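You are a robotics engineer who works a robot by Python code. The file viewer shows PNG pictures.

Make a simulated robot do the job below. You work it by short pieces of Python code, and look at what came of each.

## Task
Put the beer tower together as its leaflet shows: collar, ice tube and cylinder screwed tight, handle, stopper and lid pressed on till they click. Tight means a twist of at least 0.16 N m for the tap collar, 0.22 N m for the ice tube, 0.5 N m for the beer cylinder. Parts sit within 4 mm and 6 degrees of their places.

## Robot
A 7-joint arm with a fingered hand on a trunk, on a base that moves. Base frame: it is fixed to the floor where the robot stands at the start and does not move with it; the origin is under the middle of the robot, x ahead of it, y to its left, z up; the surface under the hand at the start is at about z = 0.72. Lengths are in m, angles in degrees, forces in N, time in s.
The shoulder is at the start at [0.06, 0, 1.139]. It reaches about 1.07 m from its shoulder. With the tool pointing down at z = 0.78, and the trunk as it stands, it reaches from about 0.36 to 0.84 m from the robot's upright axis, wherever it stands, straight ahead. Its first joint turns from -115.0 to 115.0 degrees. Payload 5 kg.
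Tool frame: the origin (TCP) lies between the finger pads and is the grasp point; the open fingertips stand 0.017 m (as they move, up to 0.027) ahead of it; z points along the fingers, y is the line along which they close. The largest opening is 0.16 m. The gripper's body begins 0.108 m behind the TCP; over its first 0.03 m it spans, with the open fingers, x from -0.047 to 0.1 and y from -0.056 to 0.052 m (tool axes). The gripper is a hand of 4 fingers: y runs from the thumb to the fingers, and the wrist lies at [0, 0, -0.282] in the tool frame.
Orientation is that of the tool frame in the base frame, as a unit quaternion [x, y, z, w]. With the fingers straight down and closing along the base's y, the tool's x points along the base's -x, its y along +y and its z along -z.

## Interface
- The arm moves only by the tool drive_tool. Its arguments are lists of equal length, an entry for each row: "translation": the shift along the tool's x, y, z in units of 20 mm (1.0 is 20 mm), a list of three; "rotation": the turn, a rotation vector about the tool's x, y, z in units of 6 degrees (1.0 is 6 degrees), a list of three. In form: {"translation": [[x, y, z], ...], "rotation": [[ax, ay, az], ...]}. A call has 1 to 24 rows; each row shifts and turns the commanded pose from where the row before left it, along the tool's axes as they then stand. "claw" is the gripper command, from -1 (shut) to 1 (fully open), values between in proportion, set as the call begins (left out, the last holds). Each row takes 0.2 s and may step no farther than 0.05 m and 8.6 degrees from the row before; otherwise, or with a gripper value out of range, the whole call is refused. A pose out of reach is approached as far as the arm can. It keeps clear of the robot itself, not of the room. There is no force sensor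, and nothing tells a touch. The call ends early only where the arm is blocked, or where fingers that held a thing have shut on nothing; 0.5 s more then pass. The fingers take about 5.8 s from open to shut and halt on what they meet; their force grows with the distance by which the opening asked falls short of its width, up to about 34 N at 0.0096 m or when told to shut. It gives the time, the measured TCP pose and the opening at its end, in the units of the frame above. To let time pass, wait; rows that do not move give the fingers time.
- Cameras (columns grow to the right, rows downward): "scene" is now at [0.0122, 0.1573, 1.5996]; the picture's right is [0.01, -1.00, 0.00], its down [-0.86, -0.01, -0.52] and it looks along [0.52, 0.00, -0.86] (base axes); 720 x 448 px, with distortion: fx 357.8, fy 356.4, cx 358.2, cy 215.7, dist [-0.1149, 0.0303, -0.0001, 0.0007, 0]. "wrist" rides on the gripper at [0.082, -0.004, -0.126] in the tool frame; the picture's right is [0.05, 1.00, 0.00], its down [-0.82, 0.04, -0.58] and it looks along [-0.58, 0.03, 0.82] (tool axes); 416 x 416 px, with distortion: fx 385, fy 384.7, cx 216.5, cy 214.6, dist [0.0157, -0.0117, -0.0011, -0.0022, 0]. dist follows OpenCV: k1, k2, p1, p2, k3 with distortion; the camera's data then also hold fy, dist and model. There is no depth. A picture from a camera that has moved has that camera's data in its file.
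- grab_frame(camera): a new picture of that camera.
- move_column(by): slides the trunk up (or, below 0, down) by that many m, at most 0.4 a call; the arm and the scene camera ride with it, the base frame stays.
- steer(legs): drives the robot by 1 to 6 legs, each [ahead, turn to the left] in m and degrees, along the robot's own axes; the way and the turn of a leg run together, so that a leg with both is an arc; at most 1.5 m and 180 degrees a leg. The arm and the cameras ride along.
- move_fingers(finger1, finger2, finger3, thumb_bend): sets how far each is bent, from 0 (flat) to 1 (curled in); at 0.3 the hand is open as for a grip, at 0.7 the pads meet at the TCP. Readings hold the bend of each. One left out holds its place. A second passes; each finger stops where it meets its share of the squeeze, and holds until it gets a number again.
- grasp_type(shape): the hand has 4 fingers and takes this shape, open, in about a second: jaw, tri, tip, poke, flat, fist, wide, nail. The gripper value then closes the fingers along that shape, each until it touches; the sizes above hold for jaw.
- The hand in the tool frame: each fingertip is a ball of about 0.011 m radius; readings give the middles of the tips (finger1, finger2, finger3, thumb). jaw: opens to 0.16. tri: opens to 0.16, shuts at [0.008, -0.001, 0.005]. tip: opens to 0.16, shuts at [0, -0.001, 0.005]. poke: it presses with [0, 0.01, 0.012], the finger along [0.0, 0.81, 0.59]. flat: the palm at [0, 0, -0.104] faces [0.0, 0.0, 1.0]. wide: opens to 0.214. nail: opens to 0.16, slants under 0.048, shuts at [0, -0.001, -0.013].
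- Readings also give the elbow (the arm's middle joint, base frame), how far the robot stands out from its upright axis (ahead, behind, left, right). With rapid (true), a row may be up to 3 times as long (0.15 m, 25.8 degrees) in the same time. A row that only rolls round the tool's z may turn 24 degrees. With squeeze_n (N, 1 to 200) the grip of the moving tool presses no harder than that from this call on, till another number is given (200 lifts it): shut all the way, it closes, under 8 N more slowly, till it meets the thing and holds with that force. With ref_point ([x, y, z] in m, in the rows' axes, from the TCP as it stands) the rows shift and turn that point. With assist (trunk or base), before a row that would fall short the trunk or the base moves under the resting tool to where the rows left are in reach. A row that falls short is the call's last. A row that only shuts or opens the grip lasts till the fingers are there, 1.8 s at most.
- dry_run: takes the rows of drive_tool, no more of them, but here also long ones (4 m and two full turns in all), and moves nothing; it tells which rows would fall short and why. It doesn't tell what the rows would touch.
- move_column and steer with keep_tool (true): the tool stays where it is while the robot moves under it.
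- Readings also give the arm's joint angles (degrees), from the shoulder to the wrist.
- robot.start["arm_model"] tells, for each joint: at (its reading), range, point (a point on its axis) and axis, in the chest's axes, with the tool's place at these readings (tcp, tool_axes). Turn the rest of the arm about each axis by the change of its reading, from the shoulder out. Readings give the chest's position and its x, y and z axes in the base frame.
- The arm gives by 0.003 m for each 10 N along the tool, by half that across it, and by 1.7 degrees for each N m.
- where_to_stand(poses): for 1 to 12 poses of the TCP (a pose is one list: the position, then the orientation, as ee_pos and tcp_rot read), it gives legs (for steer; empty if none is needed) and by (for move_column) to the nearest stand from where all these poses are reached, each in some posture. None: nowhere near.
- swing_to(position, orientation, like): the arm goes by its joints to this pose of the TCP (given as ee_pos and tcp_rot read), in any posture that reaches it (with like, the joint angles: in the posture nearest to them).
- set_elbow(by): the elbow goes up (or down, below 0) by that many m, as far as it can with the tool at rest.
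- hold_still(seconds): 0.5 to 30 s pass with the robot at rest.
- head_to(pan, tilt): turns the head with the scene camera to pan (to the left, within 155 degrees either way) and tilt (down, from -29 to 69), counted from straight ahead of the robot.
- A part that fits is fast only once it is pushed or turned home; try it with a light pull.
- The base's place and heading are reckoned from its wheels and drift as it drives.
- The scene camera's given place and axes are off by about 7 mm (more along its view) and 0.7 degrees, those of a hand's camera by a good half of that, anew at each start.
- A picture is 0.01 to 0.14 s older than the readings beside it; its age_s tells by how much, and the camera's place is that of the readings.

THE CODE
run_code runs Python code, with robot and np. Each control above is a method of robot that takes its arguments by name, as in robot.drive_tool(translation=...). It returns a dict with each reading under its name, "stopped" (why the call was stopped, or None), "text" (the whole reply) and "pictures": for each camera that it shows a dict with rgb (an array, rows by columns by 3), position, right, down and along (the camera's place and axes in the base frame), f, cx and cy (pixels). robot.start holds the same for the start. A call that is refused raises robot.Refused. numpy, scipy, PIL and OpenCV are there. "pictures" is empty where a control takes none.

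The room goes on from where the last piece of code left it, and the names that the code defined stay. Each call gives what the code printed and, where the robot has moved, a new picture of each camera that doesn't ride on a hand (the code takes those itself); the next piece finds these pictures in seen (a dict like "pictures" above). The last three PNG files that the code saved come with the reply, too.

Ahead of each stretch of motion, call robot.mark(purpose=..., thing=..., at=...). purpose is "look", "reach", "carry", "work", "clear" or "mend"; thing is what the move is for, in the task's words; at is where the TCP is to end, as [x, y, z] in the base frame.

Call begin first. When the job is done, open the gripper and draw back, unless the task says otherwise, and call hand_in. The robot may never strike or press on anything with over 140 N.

Request:
begin()

```text
The code runs in /workdir/runs/start0.
time: 0.0
ee_pos: [0.606, 0.1661, 1.0632]
tcp_rot: [0.0, 1.0, 0.001, 0.0]
gripper_width: 0.1599
shape: jaw
bend: [0.3, 0.3, 0.3, 0.3]
fingertips: [[0.0298, 0.0907, 0.0074], [0.0006, 0.0899, 0.0068], [-0.0291, 0.0898, 0.0063], [-0.0005, -0.0922, 0.0044]]
joint angles: [-11.2, 24.9, 7.6, 90.1, -25.2, 77.0, -92.1]
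elbow: [0.2525, 0.0417, 1.4736]
trunk travel left (down, up): [-0.748, 0.242]
robot x, y, heading: [0.0002, 0.0005, -0.2]
stands out: [0.659, 0.302, 0.345, 0.345]
chest position: [-0.0014, 0.0004, 1.14]
chest axes: [[1.0, 0.0, -0.0001], [0.0, 1.0, -0.0001], [0.0001, 0.0001, 1.0]]
head pan, tilt: [0.5, 58.8]
at 0 s; pictures: scene
```

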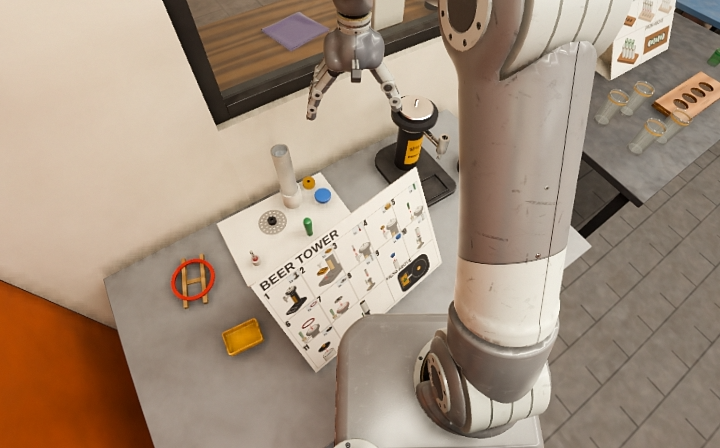

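```python
from PIL import Image
import cv2, json
print({k:(v if k not in('pictures','text') else None) for k,v in robot.start.items()})
s=robot.grab_frame(camera='scene'); w=robot.grab_frame(camera='wrist')
print(s['text']); print(w['text'])
S=s['pictures']['scene']; W=w['pictures']['wrist']
print({k:v for k,v in S.items() if k!='rgb'});print({k:v for k,v in W.items() if k!='rgb'})
def sv(p,name,box=None,k=2):
    im=Image.fromarray(p['rgb'] if isinstance(p,dict) else p)
    if box: im=im.crop(box)
    im=im.resize((int(im.width*k),int(im.height*k)),Image.LANCZOS); im.save(name)
sv(S,'a.png',(160,80,480,380),4); sv(W,'b.png',None,2.5)
```

```text
{'stopped': None, 'text': None, 'time': 0.0, 'ee_pos': [0.606, 0.1661, 1.0632], 'tcp_rot': [0.0, 1.0, 0.001, 0.0], 'gripper_width': 0.1599, 'shape': 'jaw', 'bend': [0.3, 0.3, 0.3, 0.3], 'fingertips': [[0.0298, 0.0907, 0.0074], [0.0006, 0.0899, 0.0068], [-0.0291, 0.0898, 0.0063], [-0.0005, -0.0922, 0.0044]], 'joint angles': [-11.2, 24.9, 7.6, 90.1, -25.2, 77.0, -92.1], 'elbow': [0.2525, 0.0417, 1.4736], 'trunk travel left (down, up)': [-0.748, 0.242], 'robot x, y, heading': [0.0002, 0.0005, -0.2], 'stands out': [0.659, 0.302, 0.345, 0.345], 'chest position': [-0.0014, 0.0004, 1.14], 'chest axes': [[1.0, 0.0, -0.0001], [0.0, 1.0, -0.0001], [0.0001, 0.0001, 1.0]], 'head pan, tilt': [0.5, 58.8], 'pictures': None, 'arm_model': {'at': [-11.24, 24.9, 7.57, 90.1, -25.2, 76.99, -92.11], 'range': [[-112.0, 112.0], [-18.0, 155.0], [-147.0, 147.0], [2.0, 147.0], [-164.0, 164.0], [-164.0, 164.0], [-172.0, 172.0]], 'point': [[0.0599, -0.0001, -0.0999], [0.0599, -0.0001, 0.0001], [0.1078, 0.0094, 0.1054], [0.2535, 0.0436, 0.3345], [0.3775, 0.0852, 0.3177], [0.6062, 0.1665, 0.2057], [0.6062, 0.1665, 0.1357]], 'axis': [[0.0001, 0.0001, -1.0], [-0.195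, 0.9808, 0.0001], [0.4128, 0.082, 0.9071], [-0.3104, 0.949, 0.0555], [0.8556, 0.3044, -0.4188], [0.032, 0.8654, -0.5001], [0.0003, 0.0001, -1.0]], 'slides': [False, False, False, False, False, False, False], 'tcp': [0.6063, 0.1666, -0.076], 'tool_axes': [[-1.0, -0.0001, -0.0003], [-0.0001, 1.0, 0.0001], [0.0003, 0.0001, -1.0]]}}
taken
taken
{'position': array([0.0122, 0.1573, 1.5996]), 'right': array([ 8.8e-03, -1.0e+00,  1.0e-04]), 'down': array([-0.8558, -0.0076, -0.5173]), 'along': array([ 0.5173,  0.0044, -0.8558]), 'f': 357.8, 'cx': 358.2, 'cy': 215.7, 'fy': 356.4, 'dist': array([-1.149e-01,  3.030e-02, -1.000e-04,  7.000e-04,  0.000e+00]), 'model': 'radial', 'age_s': 0.017}
{'position': array([0.5245, 0.1617, 1.1887]), 'right': array([-5.070e-02,  9.988e-01,  9.000e-04]), 'down': array([0.8155, 0.0408, 0.5773]), 'along': array([ 0.5765,  0.0301, -0.8165]), 'f': 385.0, 'cx': 216.5, 'cy': 214.6, 'fy': 384.7, 'dist': array([ 0.0157, -0.0117, -0.0011, -0.0022,  0.    ]), 'model': 'radial', 'age_s': 0.02}
at 0 s; pictures: a.png, b.png
```

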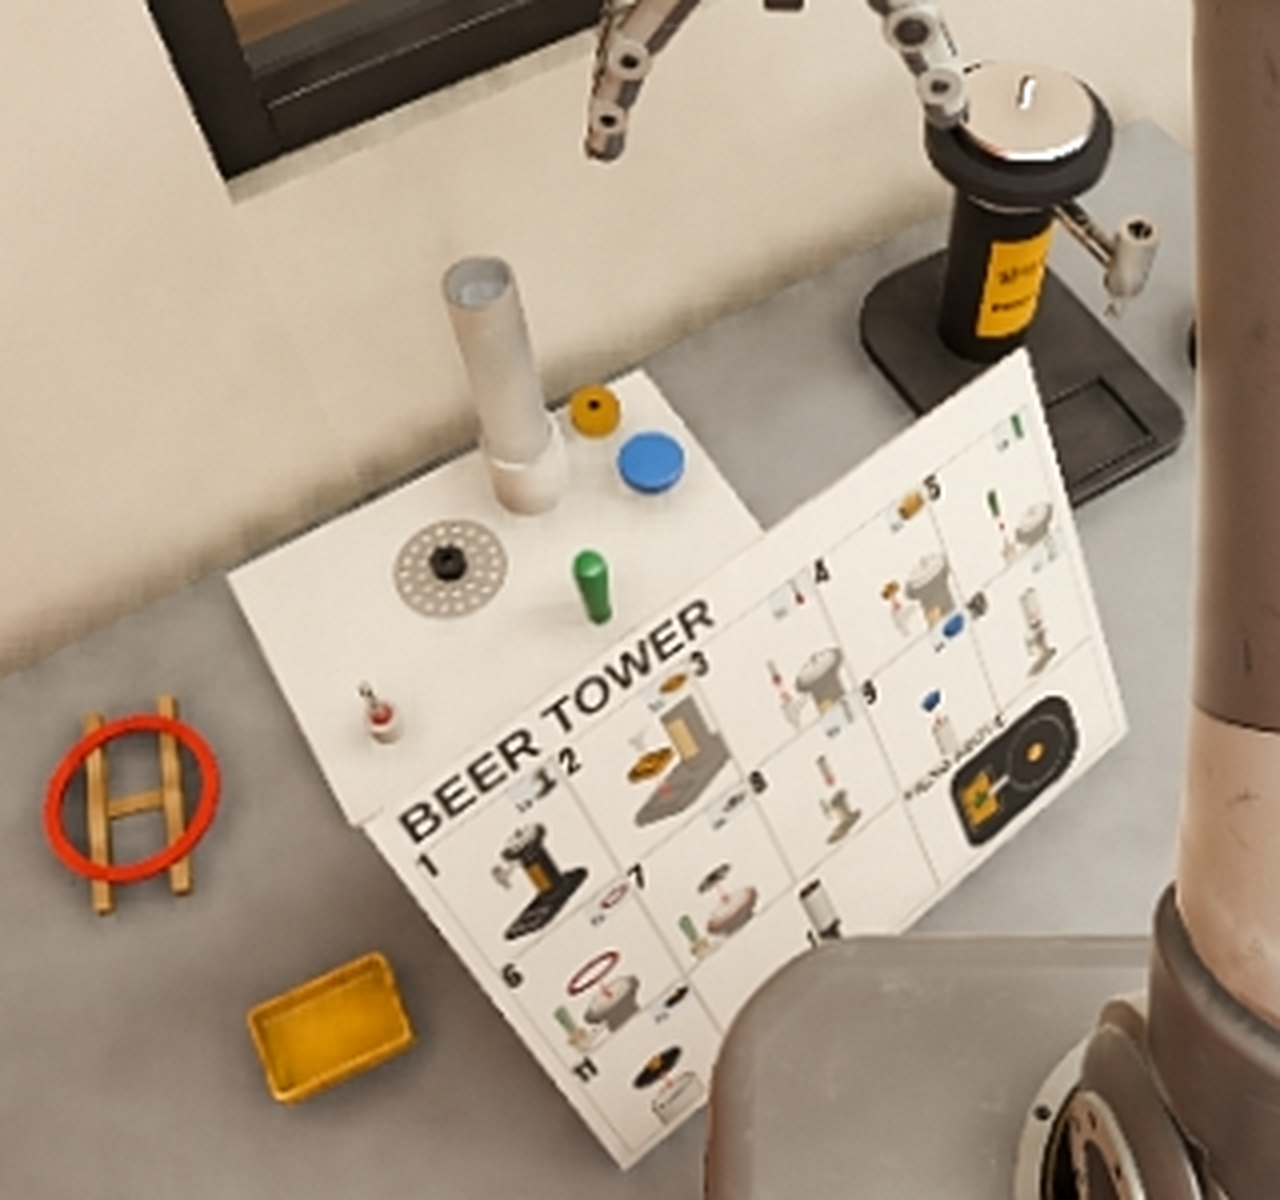

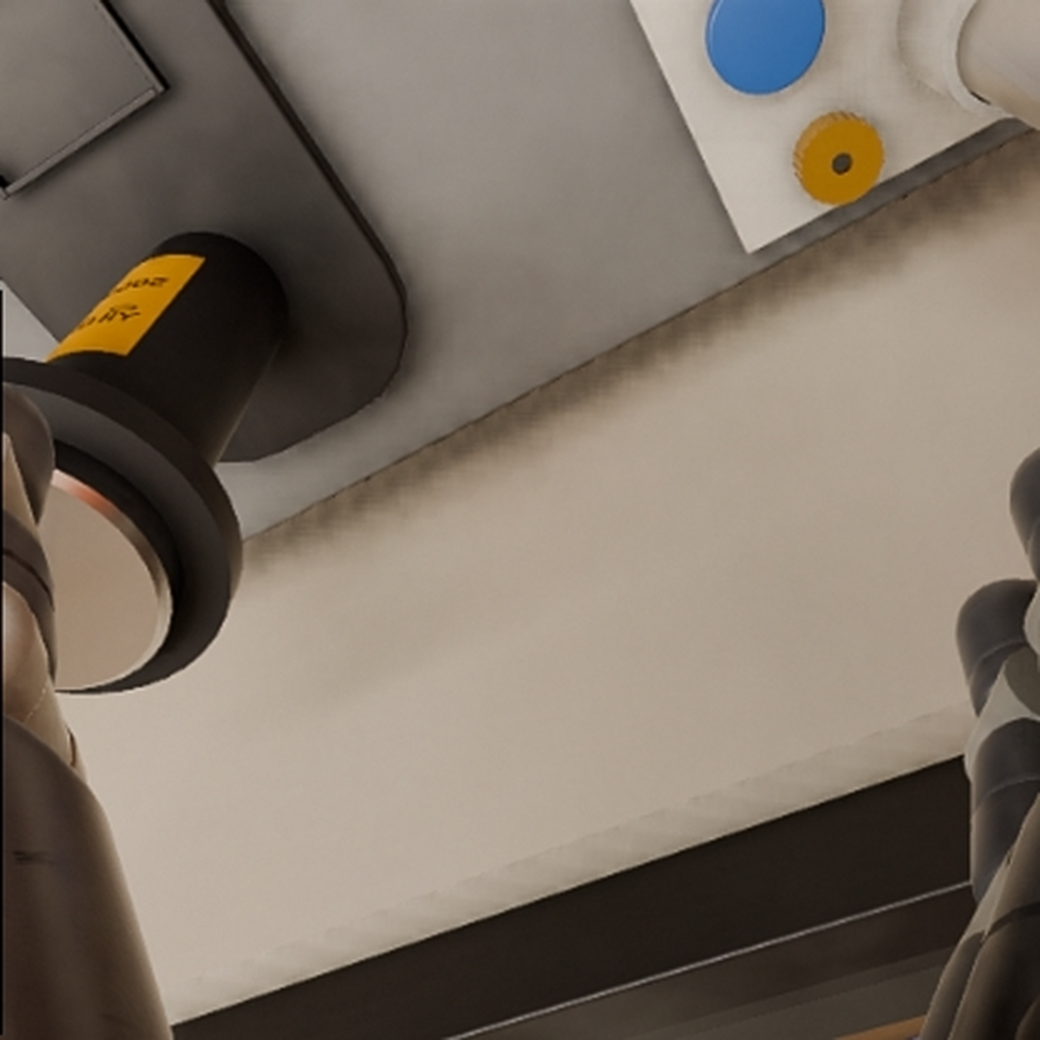

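```python
from scipy.spatial.transform import Rotation as Rot, Slerp
from PIL import ImageDraw
np.set_printoptions(precision=4,suppress=True,linewidth=160)
def KD(p): return np.array([[p['f'],0,p['cx']],[0,p.get('fy',p['f']),p['cy']],[0,0,1.]]),np.array(p['dist'],float)
def RC(p):
    R=np.array([p['right'],p['down'],p['along']],float).T
    u,_,vt=np.linalg.svd(R); return u@vt
def ray(p,uv):
    K,D=KD(p); uv=np.array(uv,float).reshape(-1,1,2)
    n=cv2.undistortPointsIter(uv,K,D,None,None,(3,100,1e-10)).reshape(-1,2)
    d=np.c_[n,np.ones(len(n))]@RC(p).T
    return d/np.linalg.norm(d,axis=1,keepdims=True)
def onz(p,uv,z):
    d=ray(p,uv); o=np.array(p['position']); r=o+d*((z-o[2])/d[:,2:3]); return r[0] if len(r)==1 else r
def proj(p,X):
    K,D=KD(p); X=np.array(X,float).reshape(-1,3); c=(X-p['position'])@RC(p)
    x=c[:,0]/c[:,2]; y=c[:,1]/c[:,2]; r2=x*x+y*y; f=1+D[0]*r2+D[1]*r2*r2+D[4]*r2**3
    xd=x*f+2*D[2]*x*y+D[3]*(r2+2*x*x); yd=y*f+D[2]*(r2+2*y*y)+2*D[3]*x*y
    r=np.c_[K[0,0]*xd+K[0,2],K[1,1]*yd+K[1,2]]; r[c[:,2]<=0]=-1e4
    return r[0] if len(r)==1 else r
def tri(obs):
    A=np.zeros((3,3));b=np.zeros(3)
    for p,uv in obs:
        d=ray(p,uv)[0];M=np.eye(3)-np.outer(d,d);A+=M;b+=M@p['position']
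    X=np.linalg.solve(A,b); return X,[np.round(proj(p,X)-uv,1) for p,uv in obs]
def grab(cam,n=1):
    ps=[robot.grab_frame(camera=cam)['pictures'][cam] for i in range(n)]
    p=dict(ps[-1]); p['rgb']=np.mean([q['rgb'].astype(float) for q in ps],0).round().astype(np.uint8); return p
def topview(p,z,xr,yr,res=0.001,name=None,grid=0.1):
    xs=np.arange(xr[1],xr[0],-res); ys=np.arange(yr[1],yr[0],-res)
    X,Y=np.meshgrid(xs,ys,indexing='ij'); uv=proj(p,np.c_[X.ravel(),Y.ravel(),np.full(X.size,z)]).reshape(X.shape+(2,)).astype(np.float32)
    im=Image.fromarray(cv2.remap(p['rgb'],uv[...,0],uv[...,1],cv2.INTER_CUBIC)); d=ImageDraw.Draw(im)
    if grid:
        for x in np.arange(np.ceil(xr[0]/grid)*grid,xr[1],grid):
            r=(xr[1]-x)/res; d.line([(0,r),(im.width,r)],fill=(0,255,255)); d.text((2,r),'x%.2f'%x,fill=(255,0,255))
        for y in np.arange(np.ceil(yr[0]/grid)*grid,yr[1],grid):
            c=(yr[1]-y)/res; d.line([(c,0),(c,im.height)],fill=(0,255,255)); d.text((c,2),'y%.2f'%y,fill=(255,0,255))
    if name: im.save(name)
    return im
def zoom(p,name,box=None,k=4,step=10,pts=None,lines=None):
    rgb=p['rgb']; box=box or (0,0,rgb.shape[1],rgb.shape[0]); box=[int(b) for b in box]
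    im=Image.fromarray(rgb).crop(box); im=im.resize((int(im.width*k),int(im.height*k)),Image.BICUBIC); d=ImageDraw.Draw(im)
    T=lambda q:((q[0]-box[0]+.5)*k,(q[1]-box[1]+.5)*k)
    for u in range(-(-box[0]//step)*step,box[2],step):
        x=T((u,0))[0]; d.line([(x,0),(x,8)],fill=(255,0,255)); d.text((x+2,8),str(u),fill=(255,0,255))
    for v in range(-(-box[1]//step)*step,box[3],step):
        y=T((0,v))[1]; d.line([(0,y),(8,y)],fill=(255,0,255)); d.text((10,y-5),str(v),fill=(255,0,255))
    for q in (pts if pts is not None else []):
        x,y=T(q); d.line([(x-5,y),(x+5,y)],fill=(0,255,0)); d.line([(x,y-5),(x,y+5)],fill=(0,255,0))
    for L in (lines or []): d.line([T(q) for q in L],fill=(0,255,255))
    if name: im.save(name)
    return im
S0=grab('scene',4); W0=grab('wrist',3)
topview(S0,0.72,(-0.1,1.1),(-0.7,0.9),0.0013,'a.png')
src=np.float32([[250.5,286.5],[416,167],[442,261.5],[316,372.5]]); dst=np.float32([[0,0],[1400,0],[1400,900],[0,900]])
Image.fromarray(cv2.warpPerspective(S0['rgb'],cv2.getPerspectiveTransform(src,dst),(1400,900),flags=cv2.INTER_LANCZOS4)).save('b.png')
zoom(S0,'c.png',None,2,50)
```

```text
at 0 s; pictures: a.png, b.png, c.png
```

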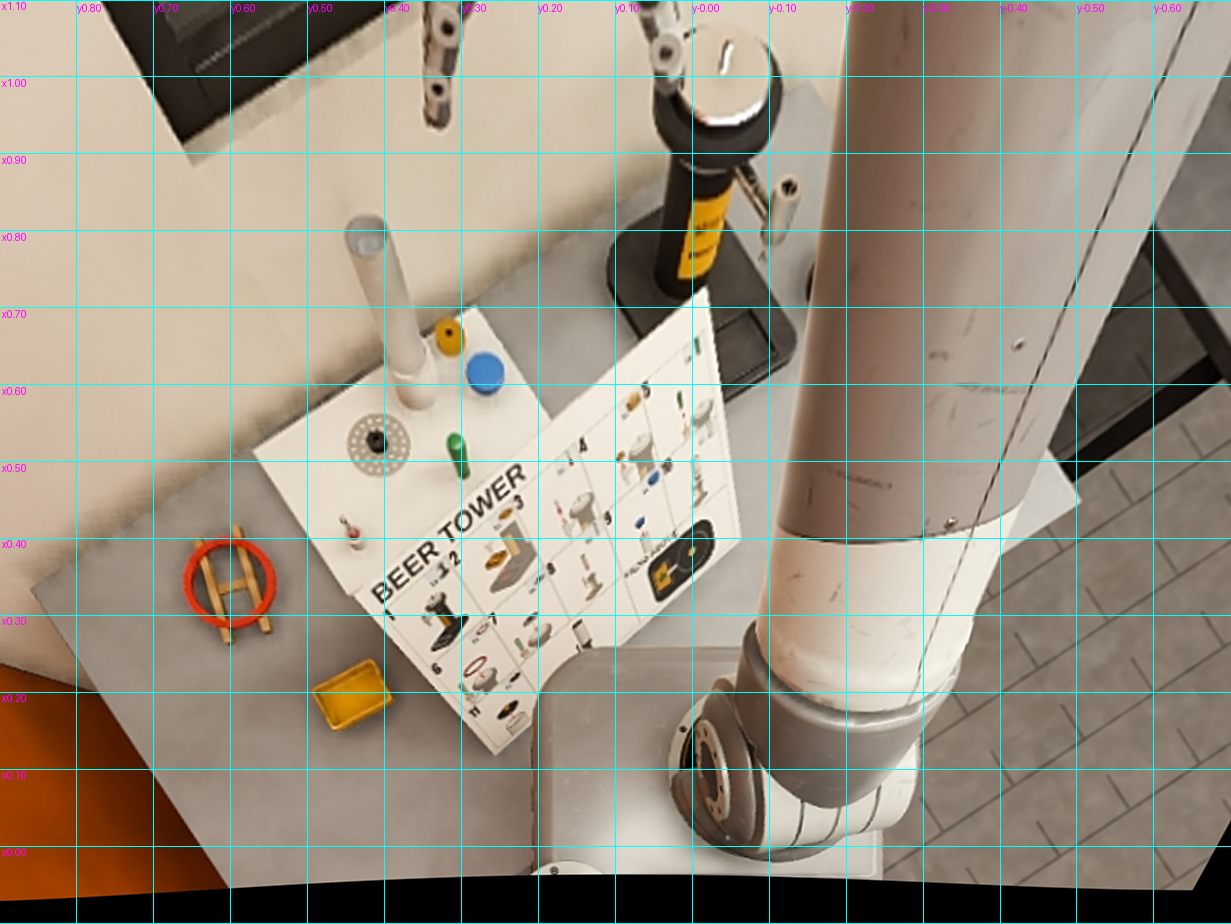

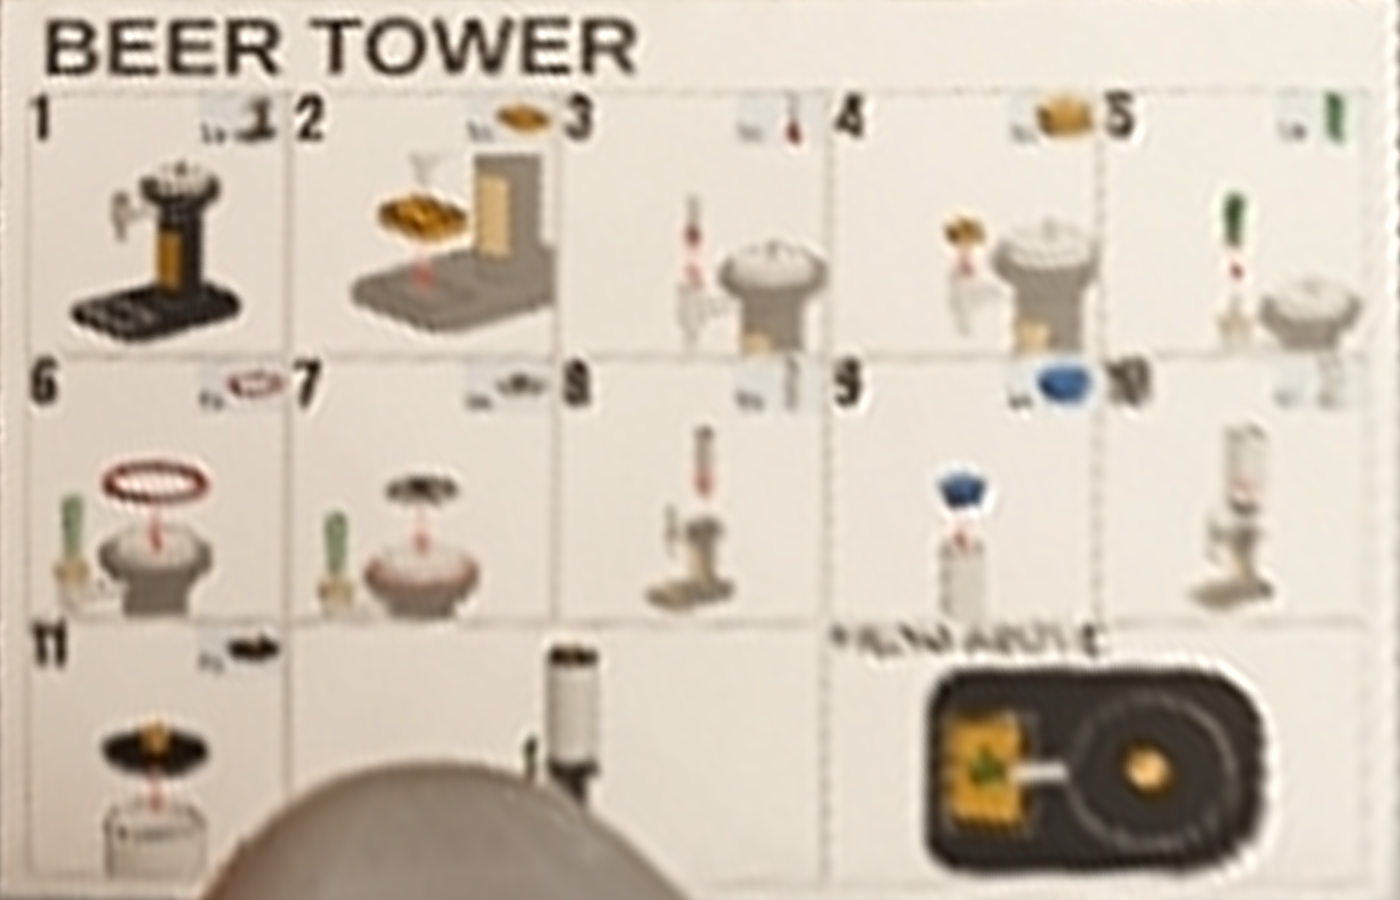

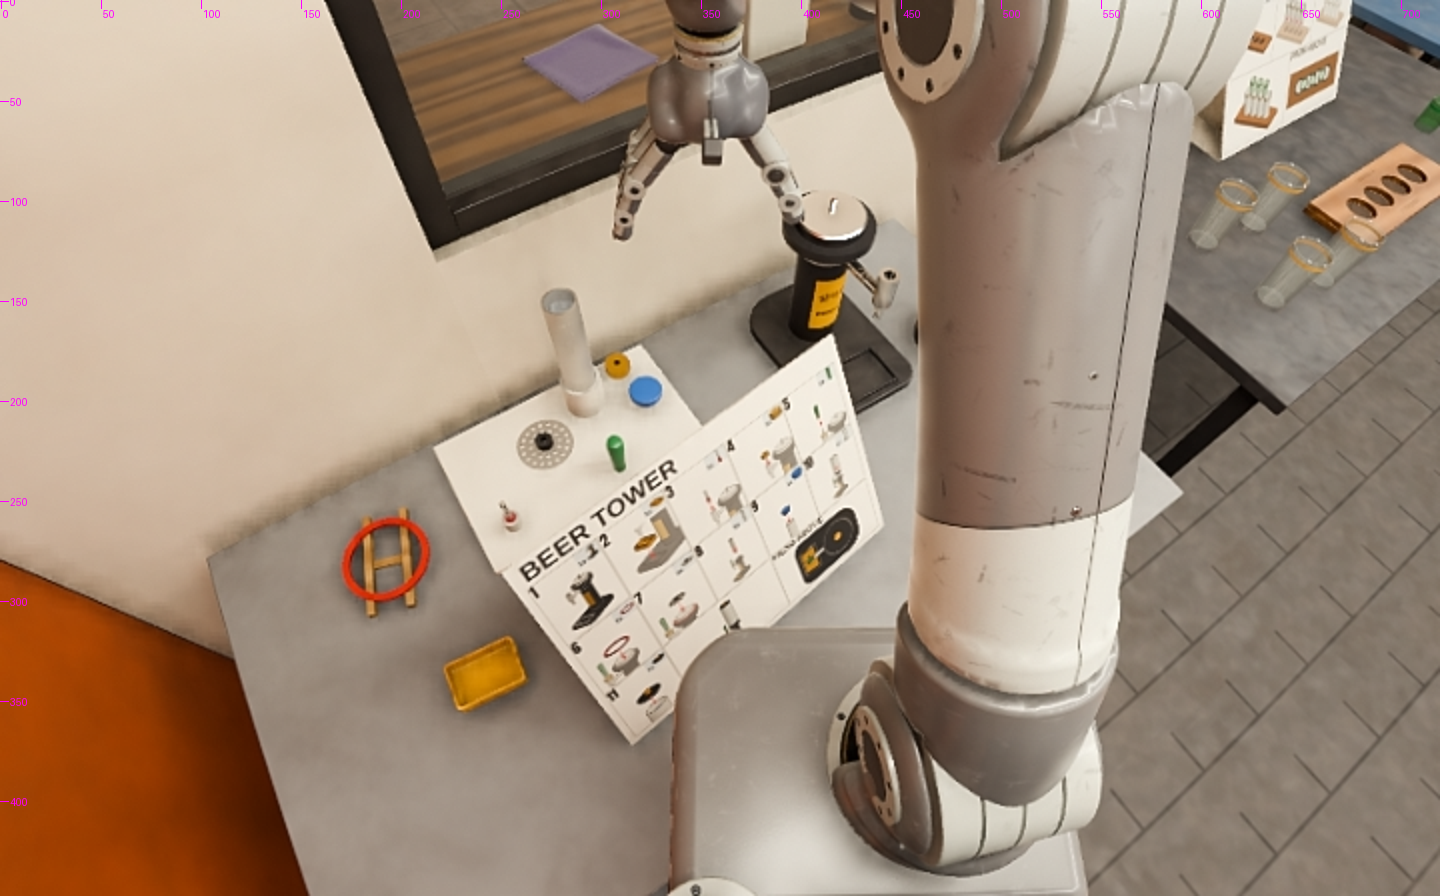

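```python
from scipy.optimize import least_squares
print('mat corner',tri([(S0,(320.3,171.8)),(W0,(299,101))]))
print('collar hole',tri([(S0,(308.1,180.8)),(W0,(336.4,64.8))]))
print('stopper',tri([(S0,(322.4,194.3)),(W0,(306.6,13.5))]))
BL=onz(S0,(316,372),0.72);BR=onz(S0,(441.5,261.5),0.72);print(BL,BR,np.linalg.norm(BL-BR))
for z in (0.85,0.9,0.93,0.95,0.97,1.0):
    a=onz(S0,(250.5,286.5),z);b=onz(S0,(416,167),z); e=(BR-BL)/np.linalg.norm(BR-BL)
    print(z,a,b,np.linalg.norm(a-b),(a-BL)@e,(b-BR)@e,np.linalg.norm(a-BL))
AM=robot.start['arm_model']
def fk(q,full=False):
    T=np.eye(4);pts=[];axs=[]
    for i in range(7):
        p=np.array(AM['point'][i]);a=np.array(AM['axis'][i]);a=a/np.linalg.norm(a)
        pts.append(T[:3,:3]@p+T[:3,3]);axs.append(T[:3,:3]@a)
        R=Rot.from_rotvec(a*np.radians(q[i]-AM['at'][i])).as_matrix();M=np.eye(4);M[:3,:3]=R;M[:3,3]=p-R@p;T=T@M
    P=T[:3,:3]@np.array(AM['tcp'])+T[:3,3];R=T[:3,:3]@np.array(AM['tool_axes']).T
    return (P,R,np.array(pts),np.array(axs)) if full else (P,R)
print(fk([0]*7,True))
zoom(S0,'a.png',(160,240,290,370),8)
zoom(S0,'b.png',(365,85,470,215),8)
zoom(S0,'c.png',(230,135,350,275),8)
```

```text
mat corner (array([0.667 , 0.2687, 0.7624]), [array([2.2, 0.8]), array([5.7, 2. ])])
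collar hole (array([0.6245, 0.2993, 0.7733]), [array([2.5, 1.1]), array([7. , 2.8])])
stopper (array([0.5773, 0.2568, 0.7764]), [array([1.9, 0.5]), array([5.6, 1.5])])
[0.1187 0.2559 0.72  ] [ 0.4016 -0.063   0.72  ] 0.4262845117781462
0.85 [0.2791 0.3983 0.85  ] [0.6199 0.0075 0.85  ] 0.5184938390005646 -7.563478436140531e-05 0.09211543468789762 0.2508029610592501
0.9 [0.2613 0.3822 0.9   ] [0.5794 0.0175 0.9   ] 0.48390913789326967 0.0001347459124437588 0.05774233211026268 0.26208462681177874
0.93 [0.2506 0.3726 0.93  ] [0.5551 0.0235 0.93  ] 0.4631583172288928 0.0002609743305268961 0.037118470563681796 0.2740665038572331
0.95 [0.2435 0.3661 0.95  ] [0.5388 0.0275 0.95  ] 0.4493244367859749 0.00034512660924890904 0.02336922953262784 0.2839459988953771
0.97 [0.2364 0.3597 0.97  ] [0.5226 0.0315 0.97  ] 0.43549055634305683 0.000429278887971019 0.009619988501573867 0.2951649240944511
1.0 [0.2257 0.3501 1.    ] [0.4983 0.0375 1.    ] 0.41473973567867994 0.0005555073060540593 -0.011003873045007086 0.31418634806267487
(array([ 0.0597, -0.0003,  1.0617]), array([[ 0.0001, -1.    , -0.0002],
       [ 1.    ,  0.0001, -0.0001],
       [ 0.0001, -0.0002,  1.    ]]), array([[ 0.0599, -0.0001, -0.0999],
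       [ 0.0599, -0.0001,  0.0001],
       [ 0.0599, -0.0001,  0.1162],
       [ 0.0994, -0.0002,  0.387 ],
       [ 0.0598, -0.0002,  0.5127],
       [ 0.0598, -0.0002,  0.78  ],
       [ 0.0599, -0.0002,  0.85  ]]), array([[ 0.0001,  0.0001, -1.    ],
       [-0.0001,  1.    ,  0.0001],
       [-0.0002, -0.0001,  1.    ],
       [ 0.    ,  1.    ,  0.0001],
       [-0.0002, -0.0001,  1.    ],
       [-0.0001,  0.8659,  0.5003],
       [-0.0002, -0.0001,  1.    ]]))
at 0 s; pictures: a.png, b.png, c.png
```

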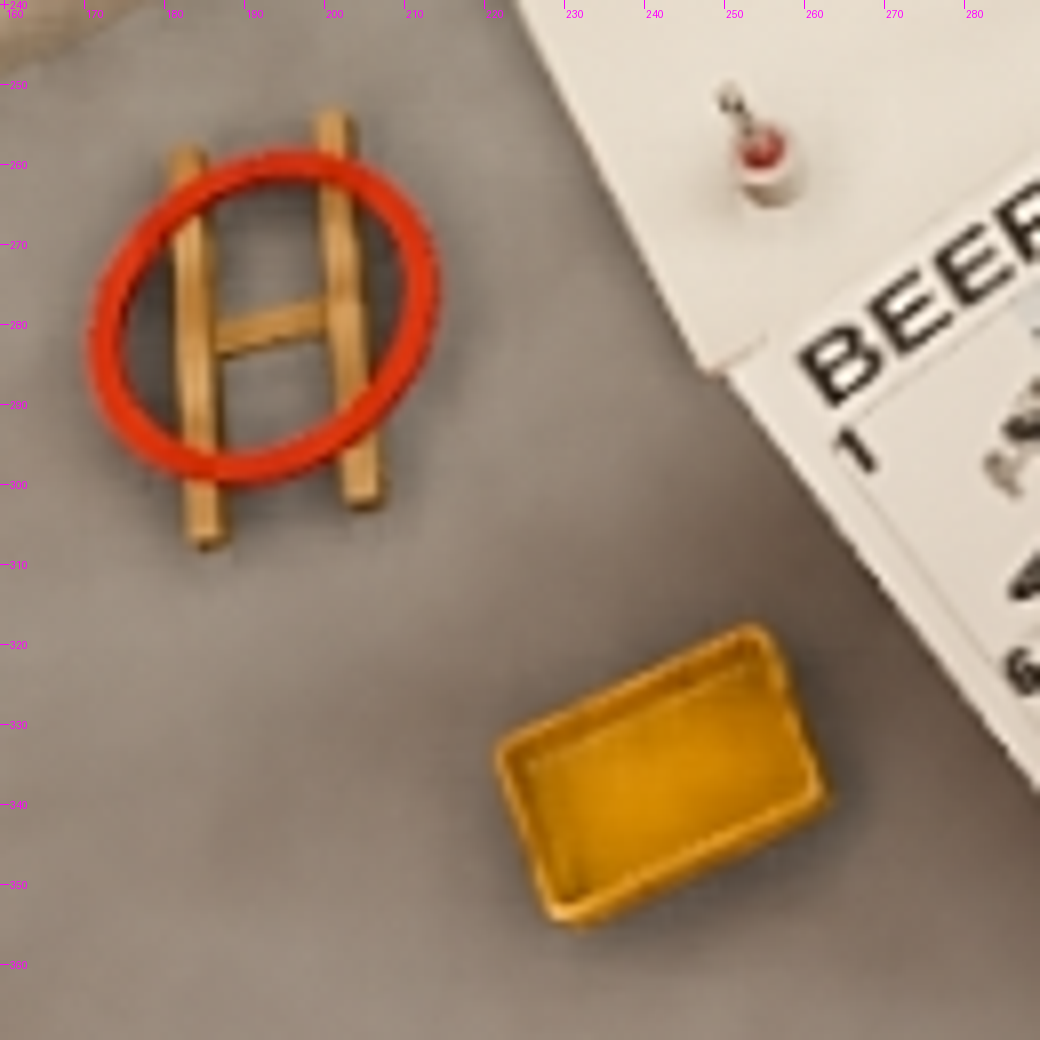

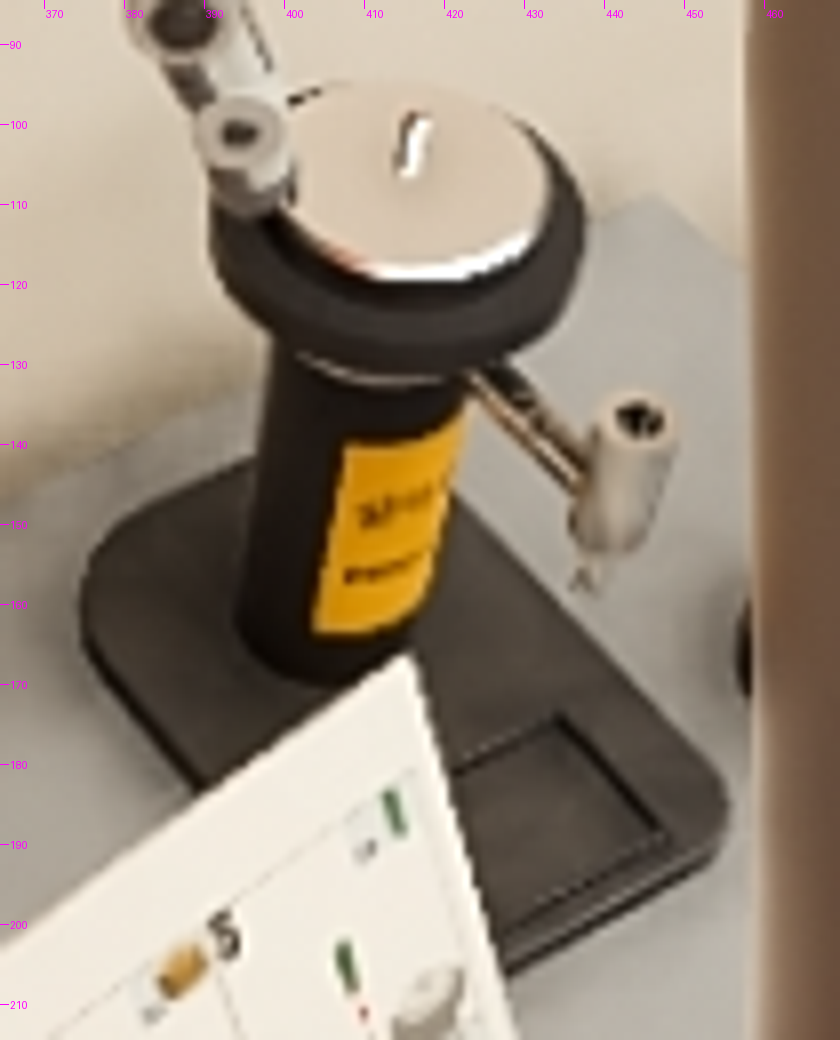

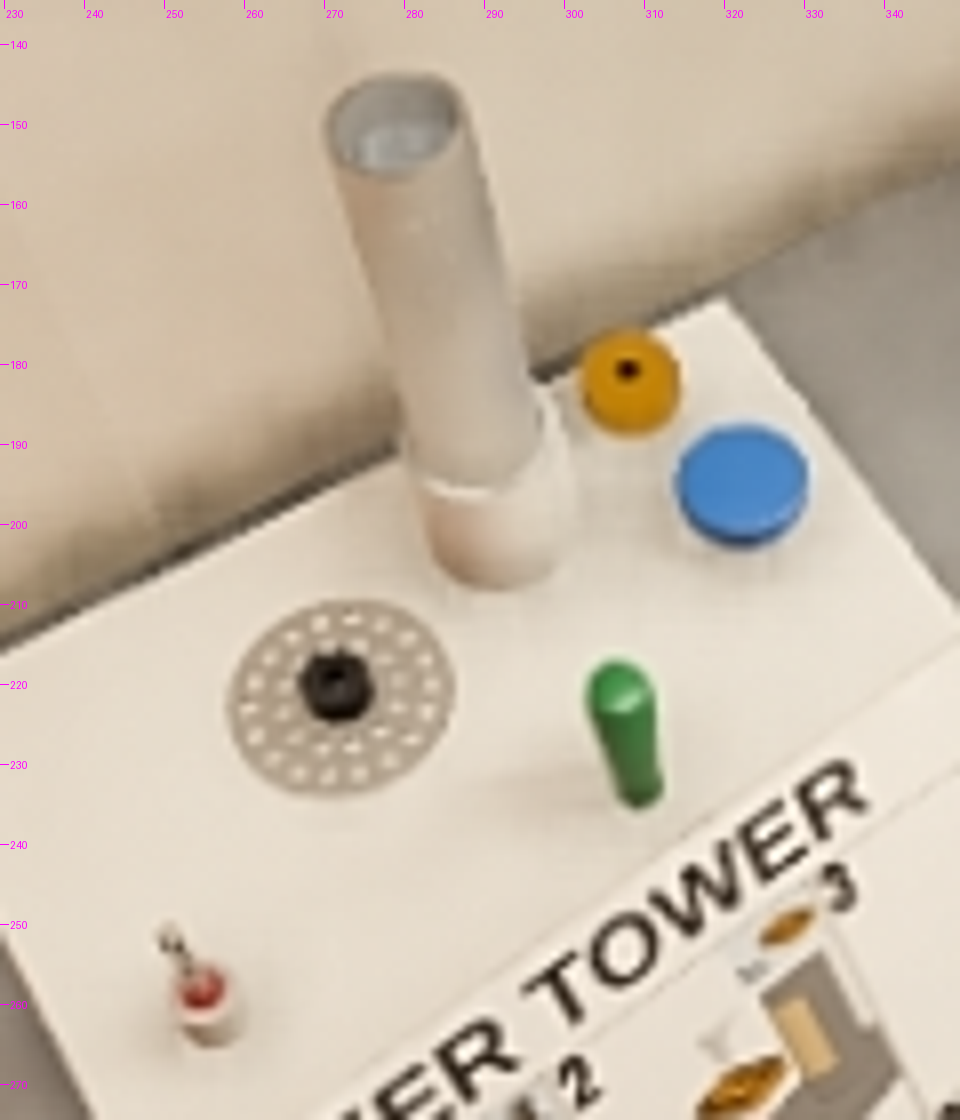

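```python
R0=Rot.from_quat([0,1,0,0])
def ori(yaw,tilt=0,roll=0):
    # yaw about world z; tilt>0: fingers point away from camera side (wrist leans to the camera side)
    return Rot.from_euler('z',yaw,degrees=True)*Rot.from_euler('y',-tilt,degrees=True)*Rot.from_euler('x',roll,degrees=True)*R0
EA=np.array([0.836,0.549,0]);EB=np.array([-0.549,0.836,0]);EZ=np.array([0,0,1.])
def ab(a,b,z): return a*EA+b*EB+z*EZ
CMD=[np.array(robot.start['ee_pos']),R0]
LOG=[];LAST=robot.start
def mkposes(wps,v=0.04,w=7.0,blend=0.04,start=None,ease=True):
    st=start or CMD
    P=[np.array(st[0],float)]+[np.array(p,float) for p,r in wps]; Rs=[st[1]]+[r for p,r in wps]
    L=[max(np.linalg.norm(P[i+1]-P[i])/v,np.degrees((Rs[i].inv()*Rs[i+1]).magnitude())/w,1e-3) for i in range(len(P)-1)]
    s=np.r_[0,np.cumsum(L)]; sl=Slerp(s,Rot.concatenate(Rs)); P=np.array(P)
    def raw(t): t=np.clip(t,0,s[-1]); return np.array([np.interp(t,s,P[:,k]) for k in range(3)]).T,sl(t)
    n=int(np.ceil(s[-1]))
    if ease and n>=3: wt=np.r_[.35,.75,np.ones(max(0,int(np.ceil(s[-1]-2.2)))),.75,.35]
    else: wt=np.ones(max(n,1))
    ts=np.cumsum(wt)/wt.sum()*s[-1]; out=[]
    for t in ts:
        h=min(blend/v,t,s[-1]-t)
        if h>1e-6 and len(wps)>1: p,r=raw(np.linspace(t-h,t+h,9)); out.append((p.mean(0),r.mean()))
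        else: out.append(raw(t))
    return out
def mkrows(poses,start=None):
    p0,r0=start or CMD; T=[];A=[]
    for p,r in poses:
        T.append((r0.inv().apply(p-p0)/0.02).tolist()); A.append((np.degrees((r0.inv()*r).as_rotvec())/6).tolist()); p0,r0=p,r
    return T,A
def rep(r):
    global LAST; LAST=r; LOG.append((r,CMD[0].copy(),CMD[1]))
    e=np.array(r['ee_pos'])-CMD[0]; er=np.degrees((Rot.from_quat(r['tcp_rot'])*CMD[1].inv()).as_rotvec())
    print('t',r['time'],'pos',r['ee_pos'],'err mm',np.round(e*1000,1),'deg',np.round(er,2),'w',r['gripper_width'],'bend',r['bend'],'q',r['joint angles'],'chest z',r['chest position'][2],'STOP' if r['stopped'] else '',r['stopped'] or '')
    return r
def run(poses,**kw):
    r=None
    for i in range(0,len(poses),24):
        ch=poses[i:i+24]; T,A=mkrows(ch); r=robot.drive_tool(translation=T,rotation=A,**kw); kw.pop('claw',None)
        CMD[0],CMD[1]=np.array(ch[-1][0]),ch[-1][1]; rep(r)
        if r['stopped']: print(r['text']); break
    return r
def go(wps,v=0.04,w=7.0,blend=0.04,ease=True,**kw): return run(mkposes(wps,v,w,blend,None,ease),**kw)
def dry(wps):
    T,A=mkrows([(np.array(p,float),r) for p,r in wps]); r=robot.dry_run(translation=T,rotation=A); print(r['text']); return r
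PICS={}
def snap(name,n=3):
    s=grab('scene',n);w=grab('wrist',n)
    for p in (s,w): p['cmd']=(CMD[0].copy(),CMD[1]); p['read']={k:v for k,v in LAST.items() if k not in('pictures','text')}
    PICS['S'+name]=s;PICS['W'+name]=w; return s,w
S0,W0=snap('0')
dry([(ab(.49,.04,1.06),ori(15)),(ab(.37,.29,1.03),ori(29)),([0.2,0.44,0.74],ori(29,38))])
robot.mark(purpose='reach',thing='drip tray',at=[0.2,0.44,0.74])
r=go([(ab(.49,.04,1.06),ori(15))]); print(r['text'],r['pictures'].keys())
S1,W1=snap('1'); zoom(W1,'a.png',None,2.5,50)
```

```text
every row is in reach
fingertips at the last pose, as now bent (base frame): [[0.14, 0.51, 0.715], [0.161, 0.521, 0.734], [0.181, 0.533, 0.752], [0.247, 0.361, 0.736]]
t 2.3 pos [0.3865, 0.3024, 1.0592] err mm [-1.2 -0.  -0.8] deg [-0.11 -0.01 -0.18] w 0.1599 bend [0.3, 0.3, 0.3, 0.3] q [-25.0, 8.2, 19.1, 114.2, -21.9, 68.3, -77.9] chest z 1.14  
time: 2.3
ee_pos: [0.3865, 0.3024, 1.0592]
tcp_rot: [-0.129, 0.992, -0.001, 0.0]
gripper_width: 0.1599
shape: jaw
bend: [0.3, 0.3, 0.3, 0.3]
fingertips: [[0.0299, 0.0904, 0.0068], [0.0006, 0.0903, 0.0051], [-0.0299, 0.0892, 0.0062], [-0.0005, -0.0922, 0.0044]]
joint angles: [-25.0, 8.2, 19.1, 114.2, -21.9, 68.3, -77.9]
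elbow: [0.1355, 0.0471, 1.515]
joints allow a turn about the tool's z of: [250.0, -100.0]
trunk travel left (down, up): [-0.748, 0.242]
robot x, y, heading: [0.0002, 0.0005, -0.2]
stands out: [0.45, 0.302, 0.412, 0.345]
chest position: [-0.0015, 0.0005, 1.14]
chest axes: [[1.0, 0.0, 0.0], [0.0, 1.0, -0.0002], [0.0, 0.0002, 1.0]]
head pan, tilt: [0.5, 58.8] dict_keys([])
at 2 s; pictures: scene, a.png
```

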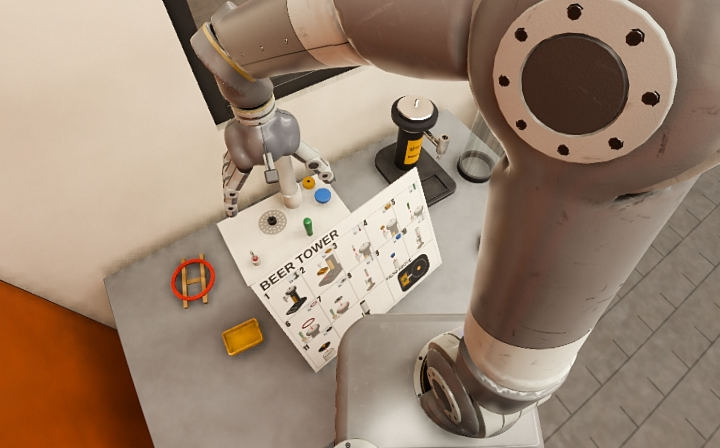

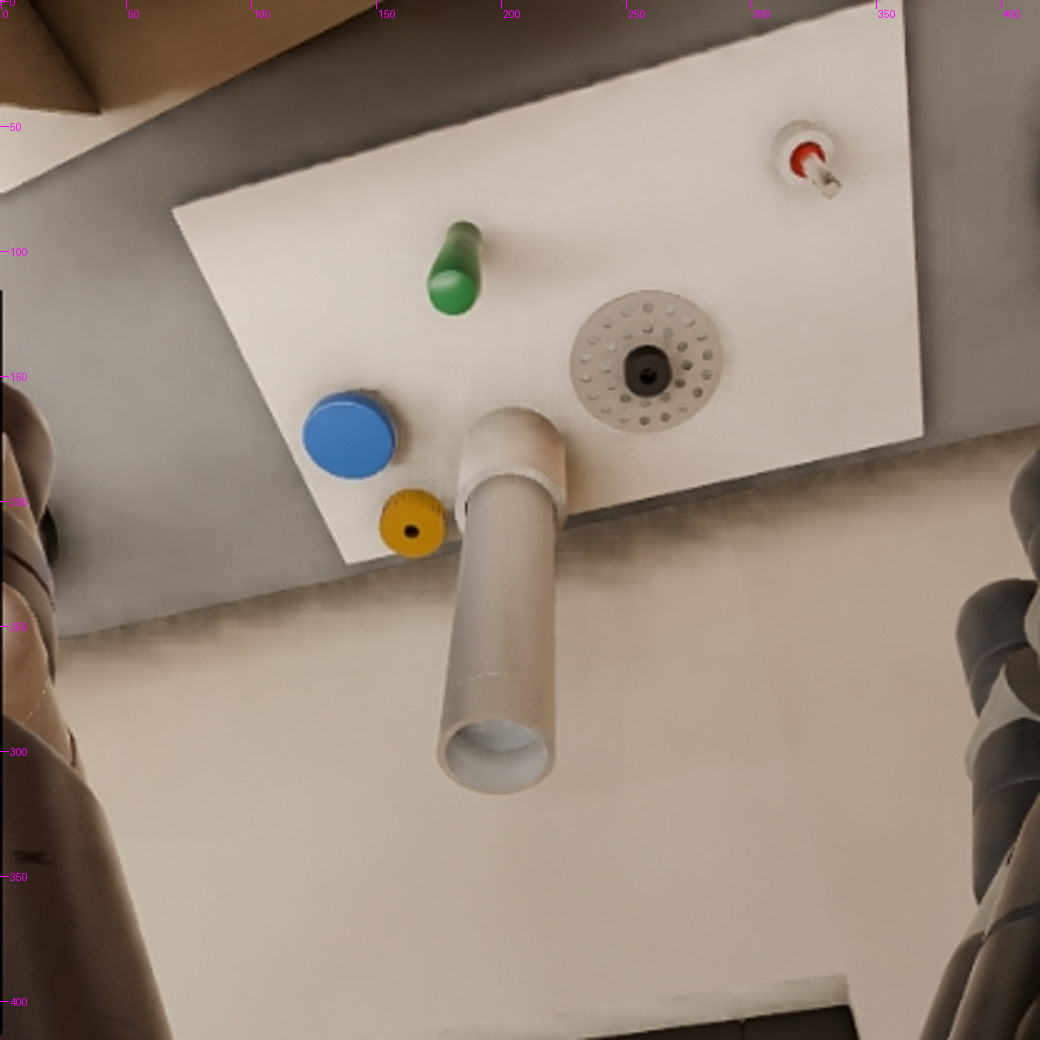

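```python
r=go([(ab(.35,.30,1.04),ori(29))])
S2,W2=snap('2'); zoom(W2,'a.png',None,2.5,50); zoom(S2,'b.png',(360,40,600,300),4,20)
```

```text
t 4.7 pos [0.1265, 0.4452, 1.0422] err mm [-1.4  2.3  2.2] deg [ 0.06 -0.22  0.07] w 0.1599 bend [0.3, 0.3, 0.3, 0.3] q [-48.7, 11.5, 36.1, 115.1, -26.1, 65.4, -47.8] chest z 1.14
at 5 s; pictures: scene, a.png, b.png
```

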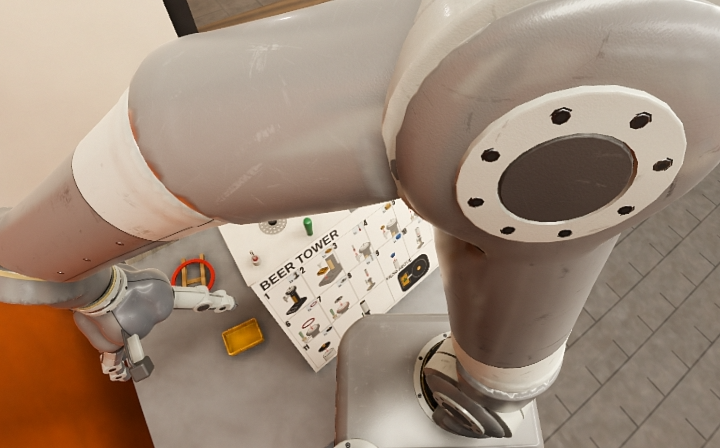

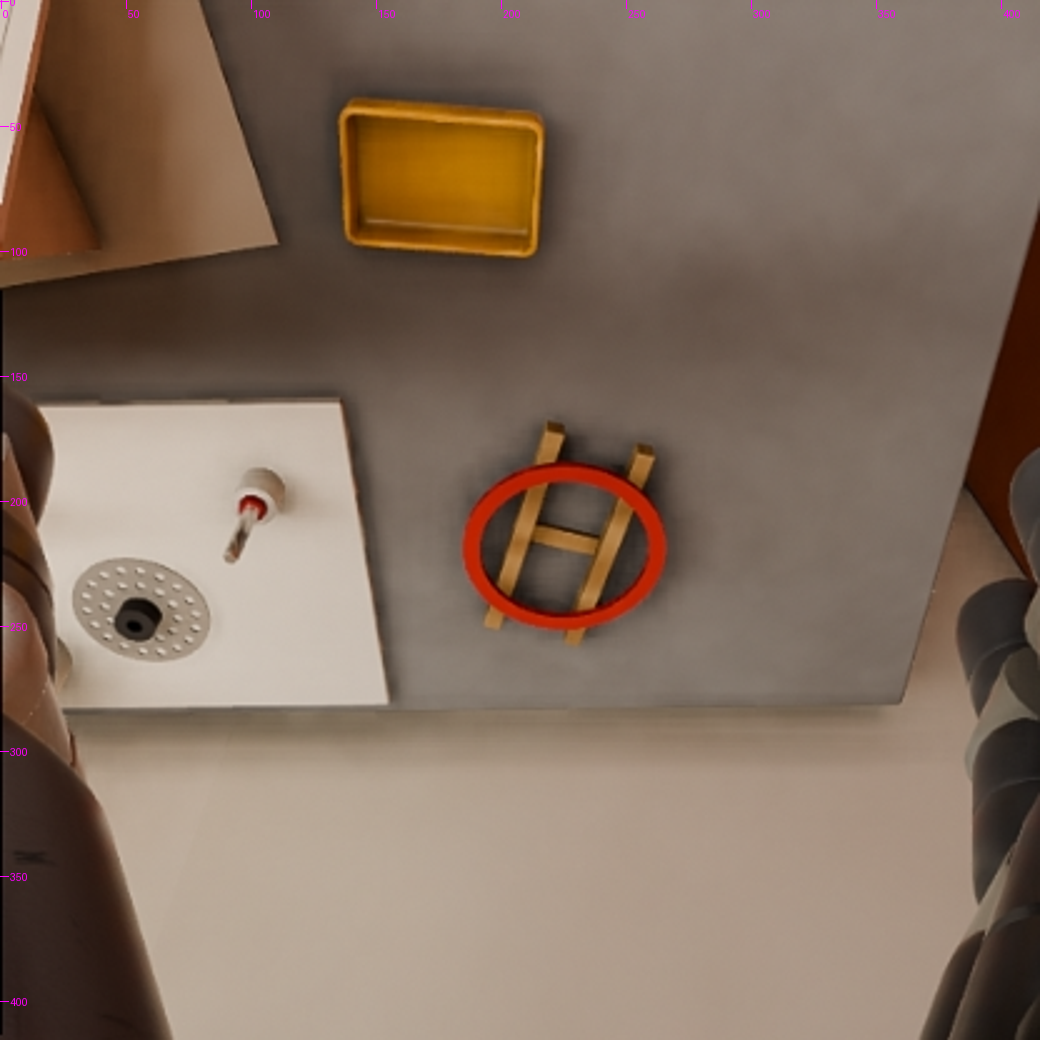

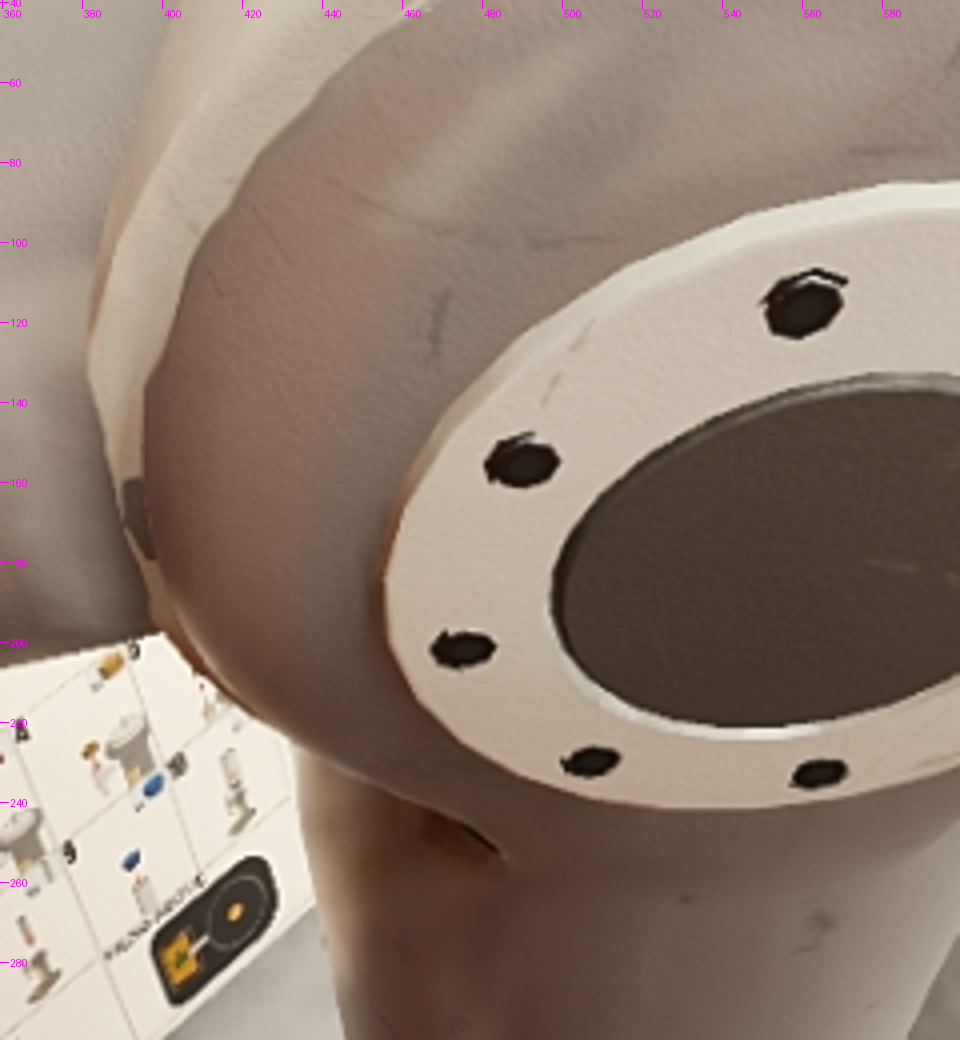

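```python
for k in('W0','W1','W2'):
    p=PICS[k];r=p['read'];R=Rot.from_quat(r['tcp_rot']).as_matrix()
    P,Rf=fk(r['joint angles']);Cc=np.array(r['chest axes']).T
    print(k,R.T@(p['position']-r['ee_pos']),np.degrees(Rot.from_matrix(R.T@RC(p)).as_rotvec()),Cc@P+r['chest position']-r['ee_pos'])
def sheet(items,name,h=12,k=8,cols=6):
    n=len(items);rows=-(-n//cols);sz=2*h*k;im=Image.new('RGB',(cols*sz,rows*sz));d=ImageDraw.Draw(im)
    for i,(lab,pk,uv) in enumerate(items):
        M=np.array([[1/k,0,uv[0]-h],[0,1/k,uv[1]-h]]);c=cv2.warpAffine(PICS[pk]['rgb'],M,(sz,sz),flags=cv2.INTER_CUBIC|cv2.WARP_INVERSE_MAP).astype(float)
        lo,hi=c.min(),c.max();c=((c-lo)/(hi-lo+1e-6)*255).astype(np.uint8)
        x0,y0=(i%cols)*sz,(i//cols)*sz;im.paste(Image.fromarray(c),(x0,y0));x,y=x0+h*k,y0+h*k
        d.line([(x-8,y),(x+8,y)],fill=(0,255,0));d.line([(x,y-8),(x,y+8)],fill=(0,255,0));d.text((x0+2,y0+2),'%s %s %.1f %.1f'%(lab,pk,uv[0],uv[1]),fill=(255,0,255));d.rectangle([x0,y0,x0+sz,y0+sz],outline=(0,0,255))
    im.save(name)
OBS={'matFR':{'S0':(320.2,171.3),'W0':(299,101),'W1':(138,225.3)},
'matFL':{'S0':(216.5,223.5),'W1':(369,174),'W2':(155.2,281)},
'matNL':{'S0':(248.3,286.7),'W2':(135.6,160.3)},
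'collar':{'S0':(308.0,180.7),'W0':(336.4,64.8),'W1':(164.3,212)},
'strainer':{'S0':(271.2,219.0),'W1':(258.8,149.7),'W2':(53.2,249.8)},
'valvetop':{'S0':(250.6,251.3),'W1':(331.8,74.8),'W2':(91.6,222)},
'tabFL':{'S0':(103.2,278.8),'W2':(360.2,281)},
'stopper':{'S0':(322.3,194.3),'W1':(139,176)}}
sheet([(n,k,uv) for n,o in OBS.items() for k,uv in o.items()],'a.png')
zoom(W2,'b.png',(120,25,235,115),10)
zoom(S1,'c.png',(360,80,520,260),6)
```

```text
W0 [ 0.0815 -0.0041 -0.1255] [-28.07   -26.7685  84.085 ] [-0.0011  0.0008  0.0007]
W1 [ 0.08   -0.0045 -0.1277] [-28.1499 -26.7207  84.109 ] [-0.0006  0.0002  0.0025]
W2 [ 0.0823 -0.0054 -0.1263] [-28.0826 -26.6765  84.2262] [-0.001  -0.0005  0.0005]
at 5 s; pictures: a.png, b.png, c.png
```

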